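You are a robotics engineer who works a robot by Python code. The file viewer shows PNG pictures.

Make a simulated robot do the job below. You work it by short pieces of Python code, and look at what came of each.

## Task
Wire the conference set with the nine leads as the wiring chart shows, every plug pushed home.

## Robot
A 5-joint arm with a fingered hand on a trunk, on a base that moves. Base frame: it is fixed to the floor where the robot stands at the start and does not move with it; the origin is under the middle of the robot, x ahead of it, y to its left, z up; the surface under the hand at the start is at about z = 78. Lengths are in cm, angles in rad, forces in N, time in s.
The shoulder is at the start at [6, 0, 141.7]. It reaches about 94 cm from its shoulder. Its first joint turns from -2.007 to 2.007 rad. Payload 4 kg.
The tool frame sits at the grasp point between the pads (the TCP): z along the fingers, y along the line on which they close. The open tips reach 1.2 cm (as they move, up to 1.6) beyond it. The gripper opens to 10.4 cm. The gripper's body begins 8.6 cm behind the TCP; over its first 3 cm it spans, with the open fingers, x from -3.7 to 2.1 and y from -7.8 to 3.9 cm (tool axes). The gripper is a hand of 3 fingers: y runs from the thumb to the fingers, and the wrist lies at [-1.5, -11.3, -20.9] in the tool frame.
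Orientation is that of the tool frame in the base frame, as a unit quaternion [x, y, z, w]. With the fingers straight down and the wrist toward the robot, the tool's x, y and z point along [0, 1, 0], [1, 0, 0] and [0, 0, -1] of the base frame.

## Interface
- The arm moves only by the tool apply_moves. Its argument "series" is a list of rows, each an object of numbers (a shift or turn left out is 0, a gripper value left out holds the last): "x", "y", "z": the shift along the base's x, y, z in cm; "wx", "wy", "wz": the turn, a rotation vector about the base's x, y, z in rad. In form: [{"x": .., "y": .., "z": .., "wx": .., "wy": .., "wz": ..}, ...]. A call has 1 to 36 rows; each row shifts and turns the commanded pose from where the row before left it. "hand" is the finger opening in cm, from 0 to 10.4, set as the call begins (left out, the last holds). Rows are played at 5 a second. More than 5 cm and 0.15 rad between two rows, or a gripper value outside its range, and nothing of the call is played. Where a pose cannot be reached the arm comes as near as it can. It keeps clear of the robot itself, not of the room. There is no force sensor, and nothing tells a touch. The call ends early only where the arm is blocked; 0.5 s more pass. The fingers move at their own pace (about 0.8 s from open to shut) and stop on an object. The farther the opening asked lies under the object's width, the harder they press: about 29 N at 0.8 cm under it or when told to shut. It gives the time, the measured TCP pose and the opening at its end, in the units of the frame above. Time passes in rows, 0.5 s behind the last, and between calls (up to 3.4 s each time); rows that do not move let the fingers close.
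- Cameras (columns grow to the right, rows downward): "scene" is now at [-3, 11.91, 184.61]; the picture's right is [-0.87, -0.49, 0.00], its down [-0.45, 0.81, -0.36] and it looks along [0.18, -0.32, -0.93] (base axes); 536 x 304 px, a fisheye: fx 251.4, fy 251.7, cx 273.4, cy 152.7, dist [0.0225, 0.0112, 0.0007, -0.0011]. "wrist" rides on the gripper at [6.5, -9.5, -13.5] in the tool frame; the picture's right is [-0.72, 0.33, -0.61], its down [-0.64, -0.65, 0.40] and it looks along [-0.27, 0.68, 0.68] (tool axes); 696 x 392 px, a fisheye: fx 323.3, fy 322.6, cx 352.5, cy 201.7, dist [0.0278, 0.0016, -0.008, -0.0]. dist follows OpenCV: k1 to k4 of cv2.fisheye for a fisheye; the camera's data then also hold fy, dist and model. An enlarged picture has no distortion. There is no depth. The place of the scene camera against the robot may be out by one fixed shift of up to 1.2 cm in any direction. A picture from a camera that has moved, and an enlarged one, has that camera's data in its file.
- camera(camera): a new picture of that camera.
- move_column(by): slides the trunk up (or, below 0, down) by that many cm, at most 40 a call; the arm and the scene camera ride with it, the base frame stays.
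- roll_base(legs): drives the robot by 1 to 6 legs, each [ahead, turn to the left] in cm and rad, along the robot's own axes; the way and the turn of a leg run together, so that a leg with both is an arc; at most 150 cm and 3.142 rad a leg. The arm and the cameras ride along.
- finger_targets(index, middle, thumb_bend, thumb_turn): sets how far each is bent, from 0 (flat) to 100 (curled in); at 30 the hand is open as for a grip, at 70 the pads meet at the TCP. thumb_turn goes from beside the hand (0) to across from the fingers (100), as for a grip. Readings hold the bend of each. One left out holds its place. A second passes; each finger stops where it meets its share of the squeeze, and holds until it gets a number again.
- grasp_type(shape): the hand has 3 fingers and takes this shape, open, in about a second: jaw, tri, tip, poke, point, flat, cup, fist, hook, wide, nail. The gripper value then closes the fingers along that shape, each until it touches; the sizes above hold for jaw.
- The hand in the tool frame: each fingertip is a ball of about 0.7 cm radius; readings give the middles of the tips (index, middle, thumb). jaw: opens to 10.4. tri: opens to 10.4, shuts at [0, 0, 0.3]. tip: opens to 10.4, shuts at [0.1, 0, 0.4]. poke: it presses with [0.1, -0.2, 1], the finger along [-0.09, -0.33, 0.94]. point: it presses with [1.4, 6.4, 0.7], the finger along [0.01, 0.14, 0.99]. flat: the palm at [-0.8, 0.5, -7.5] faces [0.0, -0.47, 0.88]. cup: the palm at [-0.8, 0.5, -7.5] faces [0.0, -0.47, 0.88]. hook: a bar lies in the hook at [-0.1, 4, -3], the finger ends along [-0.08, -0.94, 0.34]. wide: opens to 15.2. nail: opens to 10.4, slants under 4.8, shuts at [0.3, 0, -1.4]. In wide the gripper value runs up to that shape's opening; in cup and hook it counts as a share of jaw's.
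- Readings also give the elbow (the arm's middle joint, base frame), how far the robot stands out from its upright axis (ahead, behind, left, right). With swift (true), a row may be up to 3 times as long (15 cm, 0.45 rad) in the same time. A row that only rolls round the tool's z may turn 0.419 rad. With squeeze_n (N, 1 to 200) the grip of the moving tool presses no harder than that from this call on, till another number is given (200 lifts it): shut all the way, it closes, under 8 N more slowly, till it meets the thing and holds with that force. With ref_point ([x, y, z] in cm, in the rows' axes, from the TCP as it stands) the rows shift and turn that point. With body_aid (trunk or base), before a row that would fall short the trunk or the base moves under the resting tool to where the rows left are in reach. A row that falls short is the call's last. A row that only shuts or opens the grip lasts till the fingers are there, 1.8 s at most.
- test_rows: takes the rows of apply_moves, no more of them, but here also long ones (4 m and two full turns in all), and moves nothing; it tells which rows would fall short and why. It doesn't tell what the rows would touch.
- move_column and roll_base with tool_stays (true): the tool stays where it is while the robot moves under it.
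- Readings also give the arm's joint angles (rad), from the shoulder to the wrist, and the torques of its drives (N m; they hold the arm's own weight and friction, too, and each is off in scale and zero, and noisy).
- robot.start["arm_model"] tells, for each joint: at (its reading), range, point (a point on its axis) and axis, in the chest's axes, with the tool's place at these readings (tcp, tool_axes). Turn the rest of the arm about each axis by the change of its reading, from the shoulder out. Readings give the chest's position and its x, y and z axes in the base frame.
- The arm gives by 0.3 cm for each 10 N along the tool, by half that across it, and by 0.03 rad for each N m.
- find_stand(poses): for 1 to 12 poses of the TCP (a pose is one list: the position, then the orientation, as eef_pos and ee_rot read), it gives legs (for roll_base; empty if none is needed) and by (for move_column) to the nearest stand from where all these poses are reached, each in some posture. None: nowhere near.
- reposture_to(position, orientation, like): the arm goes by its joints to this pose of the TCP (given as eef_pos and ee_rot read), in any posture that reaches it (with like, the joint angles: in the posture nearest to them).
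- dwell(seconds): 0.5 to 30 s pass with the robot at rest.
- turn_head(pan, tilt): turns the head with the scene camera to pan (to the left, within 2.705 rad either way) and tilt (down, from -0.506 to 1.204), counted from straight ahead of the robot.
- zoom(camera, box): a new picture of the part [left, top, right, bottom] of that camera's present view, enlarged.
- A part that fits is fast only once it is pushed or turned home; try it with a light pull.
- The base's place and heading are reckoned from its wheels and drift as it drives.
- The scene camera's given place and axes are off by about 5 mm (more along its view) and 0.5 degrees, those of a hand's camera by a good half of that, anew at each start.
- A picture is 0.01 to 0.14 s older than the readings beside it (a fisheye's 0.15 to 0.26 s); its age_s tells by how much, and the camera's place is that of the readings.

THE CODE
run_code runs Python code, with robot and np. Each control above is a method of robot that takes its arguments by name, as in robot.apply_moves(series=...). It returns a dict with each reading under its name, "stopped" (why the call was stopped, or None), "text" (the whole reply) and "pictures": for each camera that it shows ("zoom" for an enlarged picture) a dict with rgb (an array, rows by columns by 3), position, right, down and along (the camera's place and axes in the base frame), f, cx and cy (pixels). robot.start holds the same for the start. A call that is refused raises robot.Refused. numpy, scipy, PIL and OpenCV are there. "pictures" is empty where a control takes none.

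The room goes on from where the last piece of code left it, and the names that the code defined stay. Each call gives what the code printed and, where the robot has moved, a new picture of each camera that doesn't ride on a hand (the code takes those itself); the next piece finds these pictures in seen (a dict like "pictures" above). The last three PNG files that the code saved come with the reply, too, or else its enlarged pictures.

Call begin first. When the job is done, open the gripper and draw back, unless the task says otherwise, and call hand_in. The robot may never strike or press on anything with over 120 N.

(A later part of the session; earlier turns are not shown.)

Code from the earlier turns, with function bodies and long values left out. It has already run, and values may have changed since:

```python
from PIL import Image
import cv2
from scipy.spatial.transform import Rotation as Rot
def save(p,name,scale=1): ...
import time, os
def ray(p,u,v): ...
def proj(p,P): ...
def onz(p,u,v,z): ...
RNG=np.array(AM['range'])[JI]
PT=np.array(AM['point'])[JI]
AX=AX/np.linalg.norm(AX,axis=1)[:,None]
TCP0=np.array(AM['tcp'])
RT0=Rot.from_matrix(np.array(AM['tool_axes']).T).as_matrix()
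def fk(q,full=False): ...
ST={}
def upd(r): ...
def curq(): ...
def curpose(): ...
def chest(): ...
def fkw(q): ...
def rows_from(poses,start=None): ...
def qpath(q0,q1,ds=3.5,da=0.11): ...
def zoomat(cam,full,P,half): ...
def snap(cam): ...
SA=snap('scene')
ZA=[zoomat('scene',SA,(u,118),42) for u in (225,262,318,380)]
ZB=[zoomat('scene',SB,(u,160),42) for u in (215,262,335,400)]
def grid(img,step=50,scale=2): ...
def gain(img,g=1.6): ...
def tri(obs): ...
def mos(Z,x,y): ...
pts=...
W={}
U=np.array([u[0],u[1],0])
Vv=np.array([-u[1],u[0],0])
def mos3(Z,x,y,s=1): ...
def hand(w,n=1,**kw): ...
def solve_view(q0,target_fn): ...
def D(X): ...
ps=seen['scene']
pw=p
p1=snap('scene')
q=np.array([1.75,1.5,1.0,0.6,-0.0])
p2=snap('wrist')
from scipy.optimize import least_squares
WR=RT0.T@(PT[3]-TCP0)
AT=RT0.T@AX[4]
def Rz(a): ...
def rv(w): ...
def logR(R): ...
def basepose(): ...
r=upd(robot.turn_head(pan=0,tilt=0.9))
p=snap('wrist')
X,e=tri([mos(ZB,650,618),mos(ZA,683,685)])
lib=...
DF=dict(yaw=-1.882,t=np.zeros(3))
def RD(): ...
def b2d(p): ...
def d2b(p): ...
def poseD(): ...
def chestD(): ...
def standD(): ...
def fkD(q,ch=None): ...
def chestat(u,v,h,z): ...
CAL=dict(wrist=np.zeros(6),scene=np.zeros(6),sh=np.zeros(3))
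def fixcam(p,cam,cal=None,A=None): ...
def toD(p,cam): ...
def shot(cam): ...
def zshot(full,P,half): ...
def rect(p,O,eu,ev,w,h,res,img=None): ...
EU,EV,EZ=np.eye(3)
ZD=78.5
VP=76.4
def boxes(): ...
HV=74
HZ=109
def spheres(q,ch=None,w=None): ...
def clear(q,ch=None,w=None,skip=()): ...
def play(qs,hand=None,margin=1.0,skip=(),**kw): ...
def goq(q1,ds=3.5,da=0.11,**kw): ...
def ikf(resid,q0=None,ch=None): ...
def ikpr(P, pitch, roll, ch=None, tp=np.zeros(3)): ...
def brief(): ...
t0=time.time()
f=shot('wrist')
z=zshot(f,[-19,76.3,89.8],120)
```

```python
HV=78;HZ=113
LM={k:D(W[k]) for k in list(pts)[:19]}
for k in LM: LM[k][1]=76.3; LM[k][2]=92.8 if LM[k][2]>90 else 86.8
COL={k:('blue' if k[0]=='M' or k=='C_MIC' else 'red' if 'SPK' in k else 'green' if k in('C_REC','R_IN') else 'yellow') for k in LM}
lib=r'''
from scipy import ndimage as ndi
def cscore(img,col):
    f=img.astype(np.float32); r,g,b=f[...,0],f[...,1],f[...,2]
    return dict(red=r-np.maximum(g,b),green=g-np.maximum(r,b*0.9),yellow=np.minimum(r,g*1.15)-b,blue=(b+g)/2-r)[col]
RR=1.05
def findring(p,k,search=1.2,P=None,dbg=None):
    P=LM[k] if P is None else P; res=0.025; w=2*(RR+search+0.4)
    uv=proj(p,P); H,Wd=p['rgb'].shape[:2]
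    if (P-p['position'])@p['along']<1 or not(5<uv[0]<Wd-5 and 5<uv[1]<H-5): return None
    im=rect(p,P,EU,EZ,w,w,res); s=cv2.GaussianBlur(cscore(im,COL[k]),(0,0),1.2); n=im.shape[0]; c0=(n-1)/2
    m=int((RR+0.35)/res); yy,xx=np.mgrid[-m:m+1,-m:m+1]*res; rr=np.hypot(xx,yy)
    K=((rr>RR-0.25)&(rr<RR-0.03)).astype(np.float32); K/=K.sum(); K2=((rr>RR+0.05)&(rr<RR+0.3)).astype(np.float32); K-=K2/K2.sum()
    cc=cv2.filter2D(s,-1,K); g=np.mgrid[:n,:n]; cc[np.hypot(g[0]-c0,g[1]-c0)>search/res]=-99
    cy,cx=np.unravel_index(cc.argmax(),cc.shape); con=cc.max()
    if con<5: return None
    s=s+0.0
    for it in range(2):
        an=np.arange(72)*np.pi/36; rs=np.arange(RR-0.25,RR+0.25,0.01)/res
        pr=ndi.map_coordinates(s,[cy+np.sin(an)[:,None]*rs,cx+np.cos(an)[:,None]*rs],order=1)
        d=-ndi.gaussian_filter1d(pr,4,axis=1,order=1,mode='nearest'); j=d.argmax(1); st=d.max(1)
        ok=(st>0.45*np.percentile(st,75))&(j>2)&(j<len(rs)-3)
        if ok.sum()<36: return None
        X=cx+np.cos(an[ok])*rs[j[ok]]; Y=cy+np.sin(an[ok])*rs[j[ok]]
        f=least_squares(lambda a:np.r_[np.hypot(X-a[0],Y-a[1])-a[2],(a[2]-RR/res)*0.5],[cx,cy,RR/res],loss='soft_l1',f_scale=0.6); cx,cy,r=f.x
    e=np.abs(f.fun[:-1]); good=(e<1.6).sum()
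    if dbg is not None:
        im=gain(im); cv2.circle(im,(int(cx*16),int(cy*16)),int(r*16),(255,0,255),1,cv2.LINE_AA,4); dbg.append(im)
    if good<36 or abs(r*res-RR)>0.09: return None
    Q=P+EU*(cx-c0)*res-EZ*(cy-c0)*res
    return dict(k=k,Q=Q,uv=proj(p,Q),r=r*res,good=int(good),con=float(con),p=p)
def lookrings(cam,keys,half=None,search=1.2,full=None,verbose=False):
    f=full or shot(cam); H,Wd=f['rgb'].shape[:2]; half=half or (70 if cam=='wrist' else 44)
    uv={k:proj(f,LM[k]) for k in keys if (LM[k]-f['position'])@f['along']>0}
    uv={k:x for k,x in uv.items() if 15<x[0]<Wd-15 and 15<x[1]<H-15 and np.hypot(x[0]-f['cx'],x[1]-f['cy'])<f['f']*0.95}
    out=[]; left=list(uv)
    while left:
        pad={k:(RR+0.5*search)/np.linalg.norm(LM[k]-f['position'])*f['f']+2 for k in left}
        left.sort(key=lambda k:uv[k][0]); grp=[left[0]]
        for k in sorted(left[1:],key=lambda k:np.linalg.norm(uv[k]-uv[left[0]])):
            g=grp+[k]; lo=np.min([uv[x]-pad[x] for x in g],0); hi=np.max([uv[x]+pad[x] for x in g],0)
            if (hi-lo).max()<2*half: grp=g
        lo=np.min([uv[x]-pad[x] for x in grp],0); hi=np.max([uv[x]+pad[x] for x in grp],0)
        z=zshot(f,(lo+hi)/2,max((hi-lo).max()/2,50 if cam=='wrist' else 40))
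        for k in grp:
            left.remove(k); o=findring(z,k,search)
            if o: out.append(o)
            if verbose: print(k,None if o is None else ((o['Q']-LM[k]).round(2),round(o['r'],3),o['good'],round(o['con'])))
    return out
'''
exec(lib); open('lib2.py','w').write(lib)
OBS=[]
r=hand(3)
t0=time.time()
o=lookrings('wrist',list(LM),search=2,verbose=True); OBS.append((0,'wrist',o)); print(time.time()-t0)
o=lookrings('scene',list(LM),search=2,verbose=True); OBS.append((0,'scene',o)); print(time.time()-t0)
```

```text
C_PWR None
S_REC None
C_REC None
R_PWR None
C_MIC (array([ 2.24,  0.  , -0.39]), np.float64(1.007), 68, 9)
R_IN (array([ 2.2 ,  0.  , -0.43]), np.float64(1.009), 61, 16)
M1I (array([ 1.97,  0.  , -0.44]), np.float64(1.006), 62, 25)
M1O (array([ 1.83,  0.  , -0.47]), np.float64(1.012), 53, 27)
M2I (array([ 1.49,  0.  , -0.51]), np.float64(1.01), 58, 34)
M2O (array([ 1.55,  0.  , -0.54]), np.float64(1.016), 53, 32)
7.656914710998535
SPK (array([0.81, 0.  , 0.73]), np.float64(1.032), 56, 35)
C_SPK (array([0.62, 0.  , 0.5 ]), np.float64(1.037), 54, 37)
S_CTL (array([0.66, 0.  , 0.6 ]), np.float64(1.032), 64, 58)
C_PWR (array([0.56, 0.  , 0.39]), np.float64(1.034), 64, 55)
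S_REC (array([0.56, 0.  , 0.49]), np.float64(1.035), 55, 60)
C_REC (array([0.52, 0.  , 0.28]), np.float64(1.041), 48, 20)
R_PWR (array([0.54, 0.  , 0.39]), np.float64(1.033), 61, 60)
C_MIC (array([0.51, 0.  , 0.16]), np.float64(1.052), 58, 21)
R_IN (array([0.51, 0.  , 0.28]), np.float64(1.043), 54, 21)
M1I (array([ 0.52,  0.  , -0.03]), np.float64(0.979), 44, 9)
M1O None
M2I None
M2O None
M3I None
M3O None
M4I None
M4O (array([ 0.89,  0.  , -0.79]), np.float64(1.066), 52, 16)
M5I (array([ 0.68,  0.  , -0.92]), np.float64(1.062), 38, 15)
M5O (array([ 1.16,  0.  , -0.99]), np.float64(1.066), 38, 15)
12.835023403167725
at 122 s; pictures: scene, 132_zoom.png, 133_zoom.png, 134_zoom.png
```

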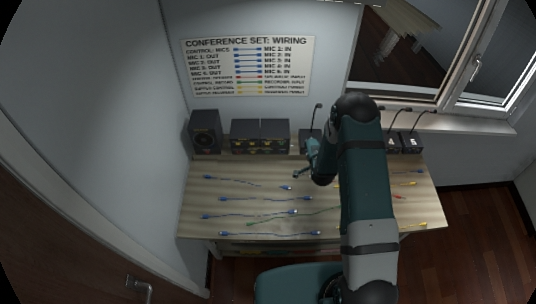

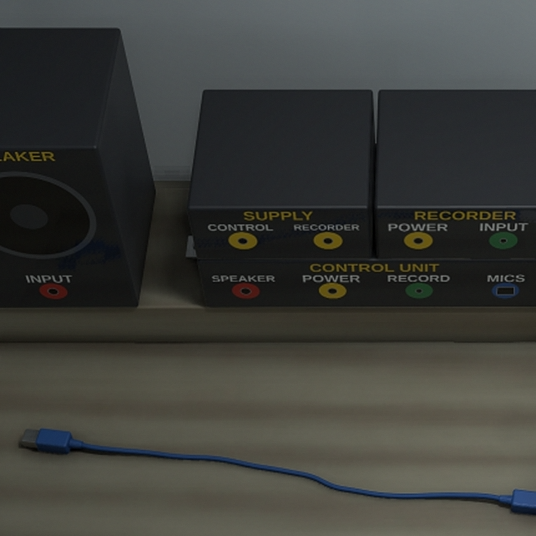

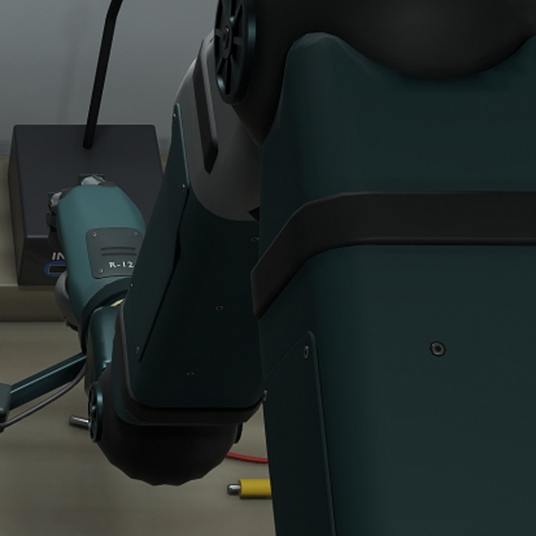

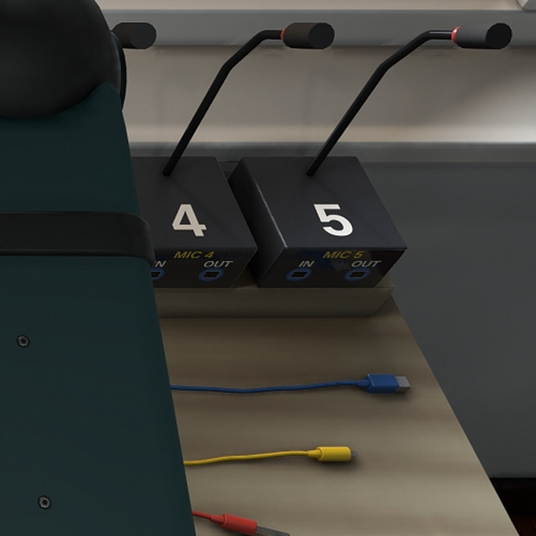

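```python
def tiny(): Image.fromarray(np.zeros((8,8,3),np.uint8)).save('t.png')
for k in LM: LM[k]=LM[k]+np.array([1.5,0,-0.3])
plan=[([-10,58,93],0.6,0),([-14,62,90],0.7,0.9),([-22,60,92],0.5,-0.9),([-32,60,90],0.8,0.3),([-36,58,98],0.4,-0.6),([-15,50,100],0.45,1.3),([0,62,88],0.45,-1.0),([12,62,90],0.8,0.6),([22,58,92],0.5,0),([34,58,95],0.5,0.9),([44,56,96],0.4,0.3),([30,52,100],0.4,-1.2)]
qs=[]
for P,pt,ro in plan:
    try:
        q=ikpr(P,pt,ro); print(P,q,clear(q)); qs.append(q)
    except Exception as e: print(P,e)
t0=time.time()
for q in qs[:6]:
    goq(q); print('q err',(curq()-q).round(3),'pos err',(poseD()[0]-fkD(q)[0]).round(2))
    f=shot('wrist')
    keys=[k for k in LM if np.linalg.norm(LM[k]-f['position'])<50]
    o=lookrings('wrist',keys,search=2,full=f); OBS.append((0,'wrist',o)); print([(x['k'],tuple((x['Q']-LM[x['k']])[[0,2]].round(1).tolist())) for x in o],round(time.time()-t0))
tiny()
```

```text
[-10, 58, 93] [-0.178  1.157  2.006 -0.992 -0.   ] (12.79, 'tip', 'desk')
[-14, 62, 90] [-0.197  1.272  1.783 -0.785  0.9  ] (10.45, 'tip', 'desk')
[-22, 60, 92] [-0.434  1.258  1.823 -1.01  -0.9  ] (12.23, 'tip', 'desk')
[-32, 60, 90] [-0.511  1.263  1.549 -0.44   0.3  ] (10.25, 'tip', 'desk')
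[-36, 58, 98] [-0.632  1.158  1.788 -0.976 -0.6  ] (16.79, 'tip', 'stack')
[-15, 50, 100] [-0.263  1.161  2.301 -1.442  1.3  ] (20.43, 'tip', 'desk')
[0, 62, 88] [-0.054  1.397  1.79  -1.167 -1.   ] (8.29, 'tip', 'desk')
[12, 62, 90] [ 0.252  1.217  1.771 -0.617  0.6  ] (10.42, 'tip', 'desk')
[22, 58, 92] [ 0.411  1.246  1.885 -1.061 -0.   ] (11.61, 'tip', 'desk')
[34, 58, 95] [ 0.623  1.246  1.762 -0.937  0.9  ] (15.23, 'tip', 'desk')
[44, 56, 96] [ 0.744  1.263  1.627 -0.918  0.3  ] (15.51, 'tip', 'desk')
[30, 52, 100] [ 0.512  1.081  2.097 -1.207 -1.2  ] (20.17, 'cam', 'desk')
q err [ 0.002 -0.     0.001 -0.005  0.002] pos err [ 0.04  0.18 -0.04]
[('C_SPK', (0.2, -0.9)), ('S_CTL', (0.2, -0.8)), ('C_PWR', (0.1, -0.9)), ('S_REC', (0.1, -0.8)), ('C_REC', (0.0, -0.9)), ('R_PWR', (0.0, -0.8)), ('C_MIC', (-0.0, -0.9)), ('R_IN', (-0.1, -0.8)), ('M2I', (-0.3, -0.9)), ('M2O', (-0.2, -0.9))] 8
q err [-0.004  0.002 -0.006  0.007 -0.001] pos err [-0.4   0.13 -0.12]
[('S_CTL', (1.2, 0.1)), ('C_SPK', (1.0, 0.3)), ('S_REC', (0.7, -0.2)), ('C_PWR', (0.6, -0.1)), ('R_PWR', (0.4, -0.5)), ('C_REC', (0.3, -0.4)), ('R_IN', (0.2, -0.7)), ('C_MIC', (0.1, -0.7))] 18
q err [-0.001  0.004  0.003 -0.009  0.006] pos err [-0.04 -0.19 -0.13]
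[('C_REC', (0.2, -0.7)), ('R_PWR', (0.2, -0.7)), ('C_PWR', (0.3, -0.7)), ('C_SPK', (0.5, -0.7)), ('SPK', (0.9, -0.8))] 27
q err [ 0.005 -0.005  0.003 -0.002 -0.007] pos err [0.25 0.15 0.04]
[('SPK', (0.6, -0.3))] 38
q err [-0.002 -0.001 -0.003  0.007 -0.002] pos err [-0.14 -0.    0.01]
[('SPK', (0.5, -0.2)), ('C_SPK', (0.1, -0.0)), ('S_CTL', (-0.0, -0.1))] 45
q err [ 0.001  0.005  0.001 -0.008  0.006] pos err [ 0.05 -0.14 -0.13]
[('S_CTL', (1.2, 0.1)), ('S_REC', (0.9, -0.1)), ('C_PWR', (0.8, -0.2)), ('R_PWR', (0.8, -0.3)), ('C_REC', (0.7, -0.4)), ('R_IN', (0.8, -0.6)), ('C_MIC', (0.7, -0.7))] 54
at 140 s; pictures: scene, t.png
```

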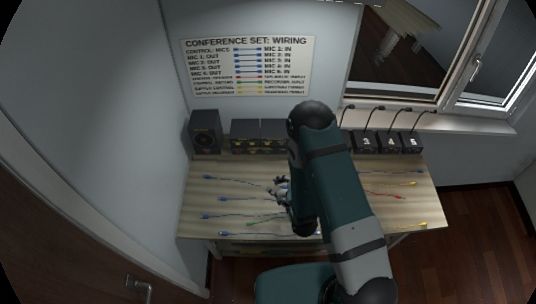

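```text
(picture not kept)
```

```python
o=lookrings('scene',list(LM),search=2.2); OBS.append((0,'scene',o)); print(len(o))
for q in qs[6:]:
    goq(q); print('q err',(curq()-q).round(3),'pos err',(poseD()[0]-fkD(q)[0]).round(2))
    f=shot('wrist')
    keys=[k for k in LM if np.linalg.norm(LM[k]-f['position'])<50]
    o=lookrings('wrist',keys,search=2,full=f); OBS.append((0,'wrist',o)); print([(x['k'],tuple((x['Q']-LM[x['k']])[[0,2]].round(1).tolist())) for x in o],round(time.time()-t0))
o=lookrings('scene',list(LM),search=2.2); OBS.append((0,'scene',o)); print(len(o))
tiny()
```

```text
14
q err [ 0.002  0.001 -0.001 -0.001 -0.004] pos err [ 0.2   0.07 -0.1 ]
[('M2I', (0.2, -0.9)), ('M1I', (0.6, -0.9)), ('C_MIC', (0.7, -0.9)), ('R_IN', (0.6, -0.9)), ('C_REC', (0.8, -0.9)), ('R_PWR', (0.8, -0.9)), ('S_REC', (0.9, -0.9))] 91
q err [-0.006  0.003 -0.001 -0.001  0.006] pos err [-0.32  0.02 -0.09]
[('M1I', (1.1, -0.0)), ('M1O', (1.0, -0.2)), ('M2I', (0.7, -0.4)), ('M2O', (0.8, -0.5)), ('M3I', (0.5, -0.8))] 101
q err [ 0.003 -0.    -0.004  0.007 -0.009] pos err [ 0.22 -0.12 -0.04]
[('M1O', (1.7, -0.9)), ('M2I', (1.5, -0.6)), ('M2O', (1.6, -0.5)), ('M3I', (1.2, -0.2))] 109
q err [ 0.004 -0.002  0.003 -0.004  0.008] pos err [ 0.14 -0.24  0.01]
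[('M2O', (1.3, -0.2)), ('M3I', (0.9, -0.3)), ('M3O', (1.2, -0.3)), ('M4I', (0.8, -0.3)), ('M4O', (0.9, -0.3)), ('M5I', (0.5, -0.3)), ('M5O', (0.9, -0.4))] 118
q err [-0.002  0.001 -0.002  0.002 -0.005] pos err [ 0.02  0.08 -0.02]
[('M3O', (2.0, -1.0)), ('M4I', (1.7, -0.9)), ('M4O', (1.8, -0.8)), ('M5I', (1.4, -0.7)), ('M5O', (1.8, -0.6))] 124
q err [ 0.001  0.001  0.003 -0.006 -0.001] pos err [ 0.11 -0.06  0.07]
[('M4O', (1.3, -0.8)), ('M4I', (1.1, -0.9)), ('M3O', (1.3, -0.9)), ('M3I', (1.0, -0.9)), ('M2O', (1.3, -1.0))] 132
16
at 158 s; pictures: scene, t.png
```

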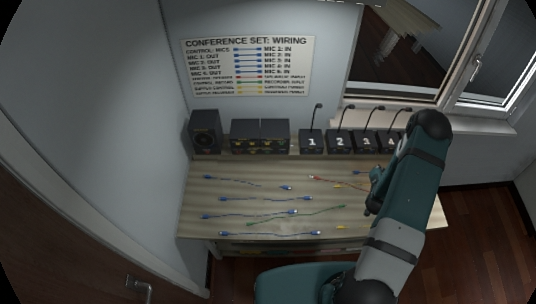

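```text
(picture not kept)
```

```python
KEYS=list(LM)
def camray(o):
    p=o['p']; C=np.stack([p['right'],p['down'],p['along']],1); return C.T@ray(p,*o['uv'])
def bundle(OB,sp=0.05,sr=0.003,fixLM=False):
    OB=[x for x in OB if len(x[2])>=1]
    n=len(OB); L0=np.array([LM[k] for k in KEYS])
    pre=[]
    for st,cam,os_ in OB:
        raw=os_[0]['p']['raw']; C=Rot.from_matrix(np.stack([raw['right'],raw['down'],raw['along']],1)).as_matrix()
        pre.append((raw['position'],C,np.array([camray(o) for o in os_]),[KEYS.index(o['k']) for o in os_],os_[0]['p']['toolb'][0],os_[0]['p']['A']))
    def unpack(x): return x[:57].reshape(19,3),x[57:63],x[63:69],x[69:72],x[72:75],x[75:].reshape(n,6)
    def res(x,show=False):
        L,cw,cs,sh,df,N=unpack(x); out=[]; Rd=Rz(DF['yaw']+df[2]); t=DF['t']+np.r_[df[:2],0]
        Lb=L@Rd.T+t
        for (st,cam,_),(pos,C,d,idx,tp,A),nz in zip(OB,pre,N):
            c=cw if cam=='wrist' else cs
            p=pos+C@c[:3]; Cc=C@rv(c[3:])
            if cam=='scene': p=p+A@sh; Cc=rv(nz[3:])@Cc; p=p+nz[:3]
            else: p=tp+rv(nz[3:])@(p-tp)+nz[:3]; Cc=rv(nz[3:])@Cc
            e=(Lb[idx]-p)@Cc; dist=np.linalg.norm(e,axis=1)[:,None]; e=(e/dist-d)
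            if show: print(cam,len(idx),'rms mm',(np.sqrt(((e*dist)**2).sum(1).mean())*10).round(2),'noise',nz[:3].round(2),nz[3:].round(4))
            out.append((e/0.0004).ravel()); out.append(nz[:3]/sp); out.append(nz[3:]/sr)
        out+= [cw[:3]/0.4,cw[3:]/0.006,cs[:3]/0.6,cs[3:]/0.01,sh/0.8,(L[:,1]-76.3)/0.05,[(L[:,0].mean()-L0[:,0].mean())/0.01]]
        return np.concatenate(out)
    x0=np.r_[L0.ravel(),np.zeros(18+6*n)]
    s=least_squares(res,x0,loss='soft_l1',f_scale=2,x_scale='jac')
    res(s.x,True); return unpack(s.x)
L,cw,cs,sh,df,N=bundle(OBS)
print('cw',cw.round(4),'cs',cs.round(4),'sh',sh,'df',df.round(4))
for k,l in zip(KEYS,L): print(k,l.round(2))
```

```text
wrist 6 rms mm 0.06 noise [-0.06  0.05  0.02] [ 0.001  0.001 -0.001]
scene 13 rms mm 0.29 noise [-0.   -0.01 -0.  ] [-0.  0.  0.]
wrist 10 rms mm 0.12 noise [ 0.02 -0.33  0.07] [-0.001 -0.009 -0.007]
wrist 8 rms mm 0.1 noise [-0.18 -0.13  0.17] [-0.029 -0.001  0.019]
wrist 5 rms mm 0.23 noise [ 0.1   0.02 -0.01] [ 0.002 -0.001  0.   ]
wrist 1 rms mm 0.06 noise [0.01 0.06 0.04] [ 0.003 -0.004  0.004]
wrist 3 rms mm 0.14 noise [ 0.01  0.03 -0.13] [0.014 0.006 0.   ]
wrist 7 rms mm 0.16 noise [ 0.05  0.05 -0.04] [-0.016  0.004  0.022]
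scene 14 rms mm 0.2 noise [-0.    0.01  0.01] [-0.  0. -0.]
wrist 7 rms mm 0.14 noise [-0.05 -0.07 -0.03] [ 0.003  0.001 -0.003]
wrist 5 rms mm 0.08 noise [-0.02 -0.01 -0.03] [-0.012  0.005  0.01 ]
wrist 4 rms mm 0.14 noise [ 0.08  0.16 -0.05] [0.039 0.001 0.003]
wrist 7 rms mm 0.09 noise [-0.05 -0.11 -0.05] [-0.002  0.009 -0.004]
wrist 5 rms mm 0.1 noise [0.02 0.12 0.05] [ 0.009 -0.01  -0.002]
wrist 5 rms mm 0.1 noise [ 0.   -0.05  0.04] [ 0.001 -0.008 -0.004]
scene 16 rms mm 0.18 noise [0. 0. 0.] [ 0. -0. -0.]
cw [-0.178 -0.285  0.1   -0.003 -0.    -0.002] cs [ 0.195 -0.135 -0.56  -0.002  0.004 -0.005] sh [-0.383 -0.35   1.012] df [ 1.441 -0.804 -0.006]
SPK [-48.67  76.32  85.  ]
C_SPK [-32.9   76.3   85.09]
C_PWR [-25.82  76.3   85.09]
C_REC [-18.72  76.27  85.1 ]
C_MIC [-11.66  76.26  85.09]
S_CTL [-32.49  76.31  91.43]
S_REC [-25.8   76.32  91.42]
R_PWR [-18.7   76.28  91.43]
R_IN [-12.04  76.29  91.41]
M1I [ 0.22 76.3  85.05]
M1O [ 5.9  76.3  85.04]
M2I [14.43 76.32 85.02]
M2O [20.12 76.3  85.02]
M3I [28.59 76.3  85.04]
M3O [34.28 76.32 85.05]
M4I [42.73 76.3  85.1 ]
M4O [48.41 76.31 85.12]
M5I [56.84 76.29 85.17]
M5O [62.48 76.3  85.19]
at 158 s; pictures: none, as the robot has not moved
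```

```python
LMold={k:v.copy() for k,v in LM.items()}
q=ikpr([22,48,110],0.75,0.0); goq(q); brief()
TR=[]
for by in (12,-18,-18):
    r=upd(robot.move_column(by=by)); brief(); 
    a=lookrings('scene',list(LM),search=2.4); b=lookrings('wrist',[k for k in LM if -30<LM[k][0]<50],search=2.4)
    print(len(a),len(b)); TR.append((a,b))
for j,cam in enumerate(('scene','wrist')):
    for k in LM:
        ob=[(o['p'],*o['uv']) for t in TR for o in t[j] if o['k']==k]
        if len(ob)==3: X,e=tri(ob); print(cam,k,X.round(2),round(e,3))
r=upd(robot.move_column(by=20))
tiny()
```

```text
t 161.2 tcp [ 21.89  48.29 110.13] q [ 0.497  0.522  2.368 -0.574  0.005] w 2.93 stand [-0.054  0.004  1.557] z 134.48
t 163.2 tcp [ 21.88  48.24 122.03] q [ 0.496  0.515  2.37  -0.569  0.007] w 2.93 stand [-0.07  -0.012  1.557] z 146.32
15 8
t 165.9 tcp [ 22.    48.18 104.13] q [ 0.496  0.52   2.368 -0.572  0.007] w 2.93 stand [-0.104 -0.002  1.557] z 128.41
17 8
t 168.7 tcp [21.96 48.27 86.12] q [ 0.496  0.524  2.368 -0.578  0.007] w 2.93 stand [-0.005  0.114  1.557] z 110.59
17 5
scene SPK [-48.2   77.62  85.77] 0.182
scene C_SPK [-32.76  77.39  85.8 ] 0.182
scene C_PWR [-25.81  77.29  85.81] 0.182
scene C_REC [-18.87  77.18  85.82] 0.178
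scene C_MIC [-11.95  77.14  85.75] 0.176
scene S_CTL [-32.31  77.41  91.97] 0.185
scene S_REC [-25.76  77.29  92.  ] 0.182
scene R_PWR [-18.82  77.19  92.  ] 0.179
scene R_IN [-12.28  77.15  91.94] 0.187
scene M1I [-0.35 77.03 85.71] 0.167
scene M1O [ 5.18 76.96 85.71] 0.168
scene M2I [13.45 76.83 85.73] 0.163
scene M2O [18.98 76.78 85.7 ] 0.147
scene M3I [27.26 76.71 85.65] 0.151
scene M3O [32.8  76.68 85.6 ] 0.153
wrist M2O [20.66 77.28 85.16] 0.102
wrist M3I [29.06 77.22 85.14] 0.085
wrist M3O [34.67 77.18 85.11] 0.078
wrist M4I [43.08 77.12 85.08] 0.082
wrist M4O [48.68 77.1  85.05] 0.066
at 172 s; pictures: scene, t.png
```

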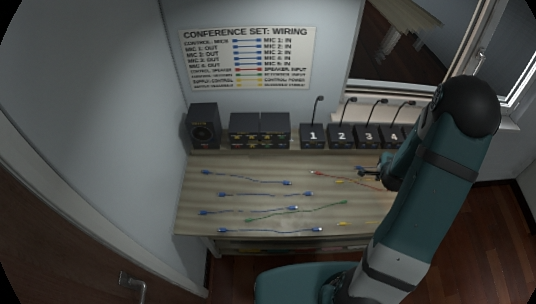

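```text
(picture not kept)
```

```python
ZL=85.1; ZU=91.36; VP=76.3
nom=dict(SPK=-48.6,C_SPK=-33,C_PWR=-26,C_REC=-19,C_MIC=-12,S_CTL=-32.6,S_REC=-26,R_PWR=-19,R_IN=-12.4)
for i in range(5): nom['M%dI'%(i+1)]=-0.25+14*i; nom['M%dO'%(i+1)]=5.35+14*i
for k in LM: LM[k]=np.array([nom[k],VP,ZU if k in('S_CTL','S_REC','R_PWR','R_IN') else ZL])
OB=OBS+[(0,c,t[j]) for t in TR for j,c in enumerate(('scene','wrist'))]
def qof(toolb,A,c):
    p,R=toolb
    return least_squares(lambda q:np.r_[c+A@fk(q)[0]-p,30*logR((A@fk(q)[1]).T@R)],[0,1.2,1.9,-0.9,0]).x
def jaxes(p,R,A,c):
    # joint axes and points in base frame from tool pose
    a=R@AT; w=p+R@WR; s=c+A@np.array([6,0,0.]); h=w-s; hh=np.array([h[0],h[1],0]); hh/=np.linalg.norm(hh); n=np.cross([0,0,1],hh)
    return [(np.array([0,0,-1.]),s),(n,s),(n,w),(a,w)]
OB=[x for x in OB if len(x[2])>=2]
pre=[]
for st,cam,os_ in OB:
    P=os_[0]['p']; raw=P['raw']; C=Rot.from_matrix(np.stack([raw['right'],raw['down'],raw['along']],1)).as_matrix()
    pre.append((cam,raw['position'],C,np.array([camray(o) for o in os_]),np.array([LM[o['k']] for o in os_]),P['toolb'],P['A']))
n=len(pre); SJ=np.array([0.004,0.004,0.01,0.02])
def res(x,show=False):
    cw,cs,sh,df,N=x[:6],x[6:12],x[12:15],x[15:19],x[19:].reshape(n,10); out=[]
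    Rd=Rz(DF['yaw']+df[3]); t=DF['t']+df[:3]
    for (cam,pos,C,d,L,(tp,tR),A),nz in zip(pre,N):
        c=cw if cam=='wrist' else cs; p=pos+C@c[:3]; Cc=C@rv(c[3:])
        if cam=='scene': p=p+A@sh+nz[:3]; Cc=rv(nz[3:6])@Cc
        else:
            for (ax,pt),dq in list(zip(jaxes(tp,tR,A,np.array([0,0,134.5])),nz[6:]))[::-1]:
                M=rv(ax*dq); p=pt+M@(p-pt); Cc=M@Cc
            p=p+nz[:3]; Cc=rv(nz[3:6])@Cc
        e=(L@Rd.T+t-p)@Cc; dist=np.linalg.norm(e,axis=1)[:,None]; e=e/dist-d
        if show: print(cam,len(L),'rms',(np.sqrt(((e*dist)**2).sum(1).mean())*10).round(2),nz[:3].round(2),nz[3:6].round(4),nz[6:].round(4))
        out+=[(e/0.0004).ravel(),nz[:3]/0.06,nz[3:6]/0.002,nz[6:]/SJ]
    out+=[cw[:3]/0.3,cw[3:]/0.005,cs[:3]/0.6,cs[3:]/0.01,sh/0.8]
    return np.concatenate(out)
s=least_squares(res,np.zeros(19+10*n),x_scale='jac',max_nfev=12); res(s.x,True); x=s.x
print(x[:6].round(4),x[6:12].round(4),x[12:15],x[15:19].round(4))
```

```text
wrist 6 rms 0.14 [-0.08  0.03  0.05] [-0. -0. -0.] [-0.001 -0.     0.002  0.   ]
scene 13 rms 0.35 [-0.   -0.03 -0.01] [-0.  0. -0.] [-0.  0. -0. -0.]
wrist 10 rms 0.12 [ 0.02 -0.01 -0.02] [-0.001 -0.    -0.001] [ 0.005 -0.    -0.006 -0.   ]
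wrist 8 rms 0.08 [-0.19 -0.01  0.14] [-0.001  0.001 -0.   ] [ 0.003 -0.002 -0.003 -0.038]
wrist 5 rms 0.38 [ 0.06 -0.01 -0.03] [0.001 0.001 0.001] [-0.    -0.001  0.003  0.003]
wrist 3 rms 0.08 [-0.01  0.   -0.  ] [0. 0. 0.] [-0.001  0.002  0.001  0.019]
wrist 7 rms 0.13 [ 0.11  0.01 -0.05] [ 0.    -0.001  0.001] [-0.004 -0.005  0.006 -0.026]
scene 14 rms 0.19 [ 0.01  0.   -0.01] [ 0. -0. -0.] [ 0.  0.  0. -0.]
wrist 7 rms 0.1 [ 0.    0.01 -0.01] [-0.     0.    -0.001] [ 0.001  0.001 -0.    -0.   ]
wrist 5 rms 0.08 [ 0.06 -0.02 -0.05] [-0.001  0.    -0.   ] [ 0.     0.001 -0.004 -0.017]
wrist 4 rms 0.07 [ 0.07 -0.03 -0.05] [ 0.001 -0.     0.001] [-0.006  0.001  0.011  0.032]
wrist 7 rms 0.04 [ 0.01 -0.02 -0.01] [-0.  0. -0.] [ 0.003 -0.     0.002 -0.001]
wrist 5 rms 0.16 [-0.07  0.12  0.07] [-0.     0.    -0.001] [-0.002  0.002 -0.001  0.02 ]
wrist 5 rms 0.07 [ 0.02 -0.03 -0.01] [0. 0. 0.] [ 0.001 -0.001  0.001  0.009]
scene 16 rms 0.2 [ 0.01 -0.   -0.01] [-0. -0.  0.] [0. 0. 0. 0.]
scene 15 rms 0.2 [-0.02  0.01  0.04] [-0.    -0.001 -0.001] [-0. -0. -0. -0.]
wrist 8 rms 0.06 [ 0.01 -0.02 -0.01] [-0. -0. -0.] [ 0.002  0.002 -0.004 -0.003]
scene 17 rms 0.19 [-0.02  0.03  0.04] [-0. -0. -0.] [ 0. -0. -0. -0.]
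wrist 8 rms 0.12 [ 0.01 -0.02 -0.02] [-0.  0. -0.] [ 0.002  0.001 -0.003 -0.003]
scene 17 rms 0.2 [ 0.02 -0.01 -0.04] [0.    0.001 0.001] [-0.  0.  0. -0.]
wrist 5 rms 0.04 [-0.01  0.    0.01] [-0. -0. -0.] [ 0.001 -0.    -0.003 -0.002]
[ 0.054  0.006 -0.312 -0.001  0.002 -0.   ] [ 0.291  0.026 -0.354 -0.001  0.004 -0.005] [-0.428 -0.516  0.464] [ 0.531 -1.126  0.384 -0.006]
at 172 s; pictures: none, as the robot has not moved
```

```python
CAL['wrist']=x[:6].copy(); CAL['scene']=x[6:12].copy(); CAL['sh']=x[12:15].copy()
DF['t']=DF['t']+x[15:18]; DF['yaw']+=x[18]
lib=r'''
def camC(p): return np.stack([p['right'],p['down'],p['along']],1)
def localize(os_,sp=0.6,sr=0.02):
    P=os_[0]['p']; pos=P['position']; C=camC(P); d=np.array([camray(o) for o in os_]); L=np.array([LM[o['k']] for o in os_])
    c0=P['tool'][0] if P['cam']=='wrist' else pos
    def res(x):
        M=rv(x[3:]); p=c0+M@(pos-c0)+x[:3]; e=(L-p)@(M@C); dist=np.linalg.norm(e,axis=1)[:,None]; e=(e/dist-d)*dist
        return np.r_[e.ravel()/0.012,x[:3]/sp,x[3:]/sr]
    s=least_squares(res,np.zeros(6),loss='soft_l1',f_scale=2.5); x=s.x; M=rv(x[3:])
    rms=np.sqrt((s.fun[:-6]**2).sum()/len(L))*0.12
    return dict(M=M,t=c0+x[:3]-M@c0,x=x,rms=rms,n=len(L),tool=(c0+M@(P['tool'][0]-c0)+x[:3],M@P['tool'][1]))
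def corr(p,lc):
    o=dict(p); M=lc['M']; o['position']=M@p['position']+lc['t']
    for k in('right','down','along'): o[k]=M@p[k]
    if p['cam']=='wrist': o['tool']=(M@p['tool'][0]+lc['t'],M@p['tool'][1])
    return o
'''
exec(lib); open('lib3.py','w').write(lib)
q=ikpr([-13,64,90],0.6,0.9); goq(q); brief()
KS=['C_PWR','C_REC','C_MIC','R_PWR','R_IN','S_REC']
f=shot('wrist')
def quick():
    z=zshot(f,BOXC,BOXH); os_=[o for o in (findring(z,k,1.3) for k in KS) if o]; return localize(os_)
uv=np.array([proj(f,LM[k]) for k in KS]); BOXC=(uv.min(0)+uv.max(0))/2; BOXH=(uv.max(0)-uv.min(0)).max()/2+30; print(BOXC,BOXH)
def qtrue(lc):
    p,R=lc['tool']; return ikf(lambda a,B:np.r_[a-p,30*logR(B.T@R)])[0]
def rep(tag):
    lc=quick(); print(tag,'qread-q',((curq()-q)*1000).round(0),'qtrue-q',((qtrue(lc)-q)*1000).round(0),'tcp read',poseD()[0].round(2),'true',lc['tool'][0].round(2),lc['n'],round(lc['rms'],2))
rep('a'); rep('b'); upd(robot.dwell(seconds=2)); rep('c')
for dq in [0.02,0.02,0.02,-0.02,-0.02,-0.02,-0.02]:
    goq(curq()+np.array([0,0,0,0,dq])); rep('roll %.3f'%dq)
for du in [0.15,0.15,0.15,0.15,-0.15,-0.15,-0.15,-0.15,-0.15]:
    goq(curq()+np.array([du/62,0,0,0,0])); rep('yaw %.3f'%du)
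tiny()
```

```text
t 174.9 tcp [-12.96  63.83  90.17] q [-0.148  1.196  1.82  -0.841  0.899] w 2.93 stand [-0.881 -0.764  1.564] z 130.46
[245.829 173.554] 112.24163445945044
a qread-q [ 1. -5.  2.  7. -1.] qtrue-q [ 2. -5.  5.  7. -2.] tcp read [-12.96  63.83  90.17] true [-12.86  63.9   90.05] 6 0.04
b qread-q [ 1. -5.  2.  7. -1.] qtrue-q [ 2. -5.  5.  7. -2.] tcp read [-12.96  63.83  90.17] true [-12.86  63.9   90.05] 6 0.04
c qread-q [ 1. -5.  2.  7. -1.] qtrue-q [ 1. -7.  7.  5. -5.] tcp read [-12.98  63.88  90.16] true [-13.01  63.87  90.14] 6 0.03
roll 0.020 qread-q [-1. -5.  4.  3. 18.] qtrue-q [-0. -6.  5.  9. -2.] tcp read [-13.08  63.87  90.21] true [-13.06  63.89  90.07] 6 0.04
roll 0.020 qread-q [-1. -4.  4. -2. 37.] qtrue-q [-0. -9. 10.  1. 21.] tcp read [-13.11  63.88  90.22] true [-13.04  63.9   90.3 ] 6 0.04
roll 0.020 qread-q [-1. -4.  4.  7. 58.] qtrue-q [-3. -8. 15. -3. 43.] tcp read [-13.14  63.76  90.23] true [-13.22  63.71  90.29] 6 0.04
roll -0.020 qread-q [ 1. -4.  4. -2. 37.] qtrue-q [ 2. -4.  8.  0. 55.] tcp read [-12.91  63.92  90.19] true [-12.95  63.9   90.18] 6 0.05
roll -0.020 qread-q [ 1. -4.  4.  2. 18.] qtrue-q [  2. -10.   8.   2.  23.] tcp read [-13.01  64.    90.34] true [-12.98  64.03  90.4 ] 6 0.04
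roll -0.020 qread-q [ 1. -5.  2.  7. -1.] qtrue-q [ -0. -10.   7.   5.  14.] tcp read [-13.01  63.99  90.29] true [-13.04  63.98  90.32] 6 0.04
roll -0.020 qread-q [ -1.  -4.   2.   7. -19.] qtrue-q [ -2.  -4.  -0.  13. -10.] tcp read [-13.02  63.91  89.92] true [-13.13  63.93  89.94] 6 0.04
yaw 0.150 qread-q [  1.  -4.   2.   7. -20.] qtrue-q [ -2.  -9.   9.   5. -20.] tcp read [-12.99  63.82  90.04] true [-13.1   63.78  90.11] 6 0.04
yaw 0.150 qread-q [  4.  -4.   2.   7. -22.] qtrue-q [  1.  -4.   9.  -0. -21.] tcp read [-12.8   63.72  90.  ] true [-12.91  63.72  89.95] 6 0.05
yaw 0.150 qread-q [  6.  -4.   2.   7. -24.] qtrue-q [  5. -12.  10.  10. -27.] tcp read [-12.51  63.78  90.03] true [-12.69  63.85  90.16] 6 0.05
yaw 0.150 qread-q [  6.  -2.   2.   7. -24.] qtrue-q [  3.  -7.  13.   2. -24.] tcp read [-12.64  63.73  89.94] true [-12.82  63.62  89.96] 6 0.03
yaw -0.150 qread-q [  6.  -4.   1.  10. -24.] qtrue-q [  9.  -7.   9.   4. -28.] tcp read [-12.54  63.85  89.95] true [-12.46  63.81  89.99] 6 0.04
yaw -0.150 qread-q [  4.  -4.   1.  10. -22.] qtrue-q [  6.  -4.   5.   5. -24.] tcp read [-12.71  63.84  89.98] true [-12.64  63.86  89.93] 6 0.03
yaw -0.150 qread-q [  2.  -5.   1.  12. -22.] qtrue-q [  3.  -3.   0.  10. -23.] tcp read [-12.88  64.02  90.05] true [-12.86  63.96  89.92] 6 0.04
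yaw -0.150 qread-q [  1.  -5.   2.   8. -20.] qtrue-q [  1.  -8.   9.   5. -23.] tcp read [-12.93  63.75  89.96] true [-12.91  63.74  90.03] 6 0.04
yaw -0.150 qread-q [ -1.  -5.   2.  10. -19.] qtrue-q [ -2. -10.   6.  13. -21.] tcp read [-13.16  63.82  90.15] true [-13.13  63.89  90.15] 6 0.04
at 184 s; pictures: scene, t.png
```

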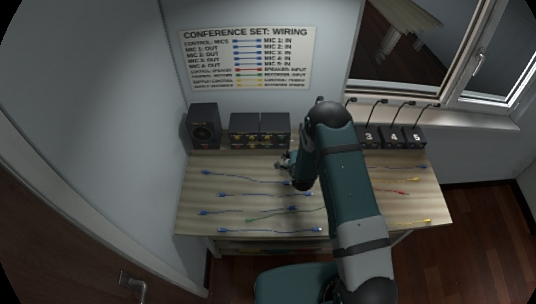

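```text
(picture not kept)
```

```python
def dwell(s=0.6): return upd(robot.dwell(seconds=s))
def rep(tag):
    lc=quick(); print(tag,ST['time_s'],'qread-q',((curq()-q)*1000).round(0),'qtrue-q',((qtrue(lc)-q)*1000).round(0),'read',poseD()[0].round(2),'true',lc['tool'][0].round(2))
for i in range(4): dwell(0.7); rep('rest')
def step(d,w=(0,0,0),**kw):
    d=RD()@np.array(d,float); w=RD()@np.array(w,float)
    return upd(robot.apply_moves(series=[dict(x=d[0],y=d[1],z=d[2],wx=w[0],wy=w[1],wz=w[2])],**kw))
for i in range(2): step([0,0,0]); dwell(); rep('zero')
for dz in [0.05]*5+[-0.05]*5:
    step([0,0,dz]); dwell(); rep('z %.2f'%dz)
for du in [0.05]*5+[-0.05]*5:
    step([du,0,0],[0,0,-du/45]); dwell(); rep('u %.2f'%du)
tiny()
```

```text
rest 185.1 qread-q [ -1.  -5.   1.  10. -19.] qtrue-q [ -3. -10.   5.  14. -20.] read [-13.16  63.82  90.15] true [-13.23  63.9   90.15]
rest 185.8 qread-q [ -1.  -5.   1.  10. -19.] qtrue-q [ -3. -10.   5.  14. -20.] read [-13.16  63.82  90.15] true [-13.23  63.89  90.15]
rest 186.5 qread-q [ -1.  -5.   1.  10. -19.] qtrue-q [ -3. -10.   5.  14. -20.] read [-13.16  63.82  90.15] true [-13.23  63.9   90.15]
rest 187.2 qread-q [ -1.  -5.   1.  10. -19.] qtrue-q [ -3. -10.   5.  14. -20.] read [-13.16  63.82  90.15] true [-13.23  63.9   90.15]
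zero 188.1 qread-q [ -1.  -5.   1.  10. -19.] qtrue-q [ -3. -10.   5.  14. -20.] read [-13.16  63.82  90.15] true [-13.23  63.9   90.15]
zero 189.0 qread-q [ -1.  -5.   1.  10. -19.] qtrue-q [ -3. -10.   5.  14. -20.] read [-13.16  63.82  90.15] true [-13.23  63.9   90.15]
z 0.05 190.1 qread-q [ -3.  -5.   4.   8. -19.] qtrue-q [ -3.  -5.   1.  14. -20.] read [-13.24  63.84  89.96] true [-13.21  63.91  89.97]
z 0.05 191.1 qread-q [ -3.  -7.   6.   8. -19.] qtrue-q [ -3. -13.  12.  12. -20.] read [-13.16  63.79  90.21] true [-13.21  63.7   90.19]
z 0.05 192.0 qread-q [ -3.  -7.   6.   8. -19.] qtrue-q [ -3. -13.  12.  12. -20.] read [-13.16  63.79  90.21] true [-13.21  63.7   90.19]
z 0.05 193.0 qread-q [ -3. -11.   8.  10. -19.] qtrue-q [ -3. -11.  14.   6. -19.] read [-13.12  63.65  90.2 ] true [-13.15  63.63  90.13]
z 0.05 194.1 qread-q [ -3. -12.   6.  14. -19.] qtrue-q [ -4. -15.  10.  11. -19.] read [-13.23  63.86  90.35] true [-13.27  63.86  90.36]
z -0.05 195.1 qread-q [ -3.  -9.   2.  12. -19.] qtrue-q [ -2. -15.  10.  14. -21.] read [-13.03  63.88  90.25] true [-13.12  63.87  90.31]
z -0.05 196.0 qread-q [ -3.  -9.   2.  12. -19.] qtrue-q [ -2. -15.   9.  13. -21.] read [-13.04  63.89  90.25] true [-13.12  63.88  90.31]
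z -0.05 197.3 qread-q [ -3.  -7.   2.  12. -19.] qtrue-q [ -2. -12.  10.   7. -22.] read [-13.04  63.86  90.2 ] true [-13.12  63.84  90.26]
z -0.05 198.3 qread-q [ -3.  -4.   1.  10. -19.] qtrue-q [ -2.  -5.   1.  13. -20.] read [-13.25  63.97  89.94] true [-13.16  63.89  89.96]
z -0.05 199.4 qread-q [ -3.  -4.   2.   8. -19.] qtrue-q [ -4.  -6.   4.  11. -18.] read [-13.14  63.82  90.  ] true [-13.23  63.81  89.98]
u 0.05 200.5 qread-q [ -1.  -7.   6.   8. -19.] qtrue-q [ -2. -11.   9.   8. -22.] read [-13.1   63.78  90.13] true [-13.1   63.83  90.21]
u 0.05 201.4 qread-q [ -1.  -7.   6.   8. -19.] qtrue-q [ -2. -12.  10.   8. -22.] read [-13.1   63.78  90.13] true [-13.11  63.82  90.21]
u 0.05 202.4 qread-q [  1.  -7.   6.   8. -20.] qtrue-q [  2. -10.  13.   6. -23.] read [-12.87  63.7   90.08] true [-12.88  63.68  90.09]
u 0.05 203.3 qread-q [  1.  -7.   6.   8. -20.] qtrue-q [  2. -10.  13.   5. -23.] read [-12.87  63.7   90.08] true [-12.88  63.68  90.09]
u 0.05 204.6 qread-q [  1.  -7.   8.   5. -20.] qtrue-q [  3. -16.  18.   5. -23.] read [-12.86  63.67  90.08] true [-12.78  63.65  90.28]
u -0.05 205.6 qread-q [ -1.  -5.   8.   7. -20.] qtrue-q [ -1.  -4.   7.   5. -21.] read [-13.01  63.69  89.97] true [-13.08  63.72  89.93]
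u -0.05 206.5 qread-q [ -1.  -5.   8.   7. -20.] qtrue-q [ -1.  -5.   7.   5. -21.] read [-13.01  63.69  89.97] true [-13.08  63.73  89.93]
u -0.05 207.6 qread-q [ -3.  -5.   6.   7. -19.] qtrue-q [ -2.  -6.   6.   6. -19.] read [-13.01  63.78  89.99] true [-13.09  63.8   90.  ]
u -0.05 208.5 qread-q [ -3.  -5.   6.   7. -19.] qtrue-q [ -1.  -5.   6.   6. -19.] read [-13.01  63.78  89.99] true [-13.09  63.8   89.99]
u -0.05 209.6 qread-q [ -5.  -4.   1.  10. -19.] qtrue-q [ -5.  -5.   1.  13. -18.] read [-13.29  63.91  89.98] true [-13.32  63.91  90.01]
at 210 s; pictures: scene, t.png
```

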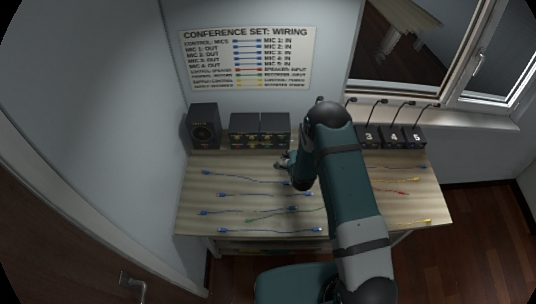

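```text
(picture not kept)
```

```python
def lookloc(keys=None,maxd=45,search=1.3,f=None,nmax=6):
    if f is None: dwell(0.6); f=shot('wrist')
    keys=keys or sorted([k for k in LM if np.linalg.norm(LM[k]-f['position'])<maxd and k not in DONE],key=lambda k:np.linalg.norm(LM[k]-f['position']))
    H,Wd=f['rgb'].shape[:2]
    keys=[k for k in keys if (LM[k]-f['position'])@f['along']>0 and 15<proj(f,LM[k])[0]<Wd-15 and 15<proj(f,LM[k])[1]<H-15 and not handocc(f,LM[k])][:nmax]
    os_=lookrings('wrist',keys,search=search,full=f,half=110)
    if not os_: print('no rings'); return f,None
    lc=localize(os_); print('loc',[o['k'] for o in os_],lc['x'][:3].round(2),lc['x'][3:].round(4),round(lc['rms'],2))
    return f,lc
HANDPOLY=np.array([(318,262),(330,235),(385,170),(440,130),(520,140),(696,170),(696,392),(560,392),(480,285),(400,328),(360,318),(320,298)],np.float32)
def handocc(f,P): return cv2.pointPolygonTest(HANDPOLY,tuple(map(float,proj(f,P))),True)>-6
DONE=set()
upd(robot.grasp_type(shape='tip')); hand(3)
V=[]
for P,pt,ro in (([-5,62,84],1.0,0.0),([-6,56,84],0.8,0.9),([-8,63,84],0.8,-0.8)):
    q=ikpr(P,pt,ro); goq(q); f,lc=lookloc()
    z=zshot(f,[-11,59.5,78.8],58); V.append((corr(f,lc),corr(z,lc)))
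save(gain(np.hstack([v[1]['rgb'] for v in V])),'a.png')
save(gain(np.hstack([v[0]['rgb'] for v in V])),'b.png')
```

```text
loc ['C_MIC'] [ 0.02 -0.03 -0.05] [-0.001 -0.    -0.   ] 0.0
loc ['R_PWR', 'C_REC', 'R_IN', 'C_MIC', 'M1I'] [-0.23 -0.09 -0.04] [ 0.001 -0.003 -0.005] 0.05
loc ['M1I', 'C_PWR', 'S_REC', 'C_REC', 'R_PWR'] [-0.19 -0.08 -0.01] [ 0.    -0.     0.002] 0.03
at 222 s; pictures: scene
```

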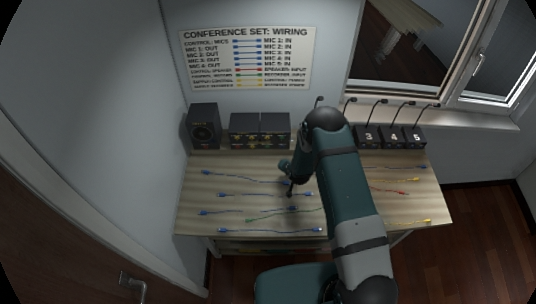

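```python
print([v[1]['rgb'].shape for v in V],os.path.getsize('a.png'))
save(gain(np.hstack([v[1]['rgb'] for v in V[:2]])),'a.png')
save(gain(V[2][1]['rgb']),'b.png')
save(gain(np.hstack([v[0]['rgb'] for v in V])),'c.png',0.7)
```

```text
[(696, 696, 3), (696, 696, 3), (696, 696, 3)] 1565998
at 222 s; pictures: a.png, b.png, c.png
```

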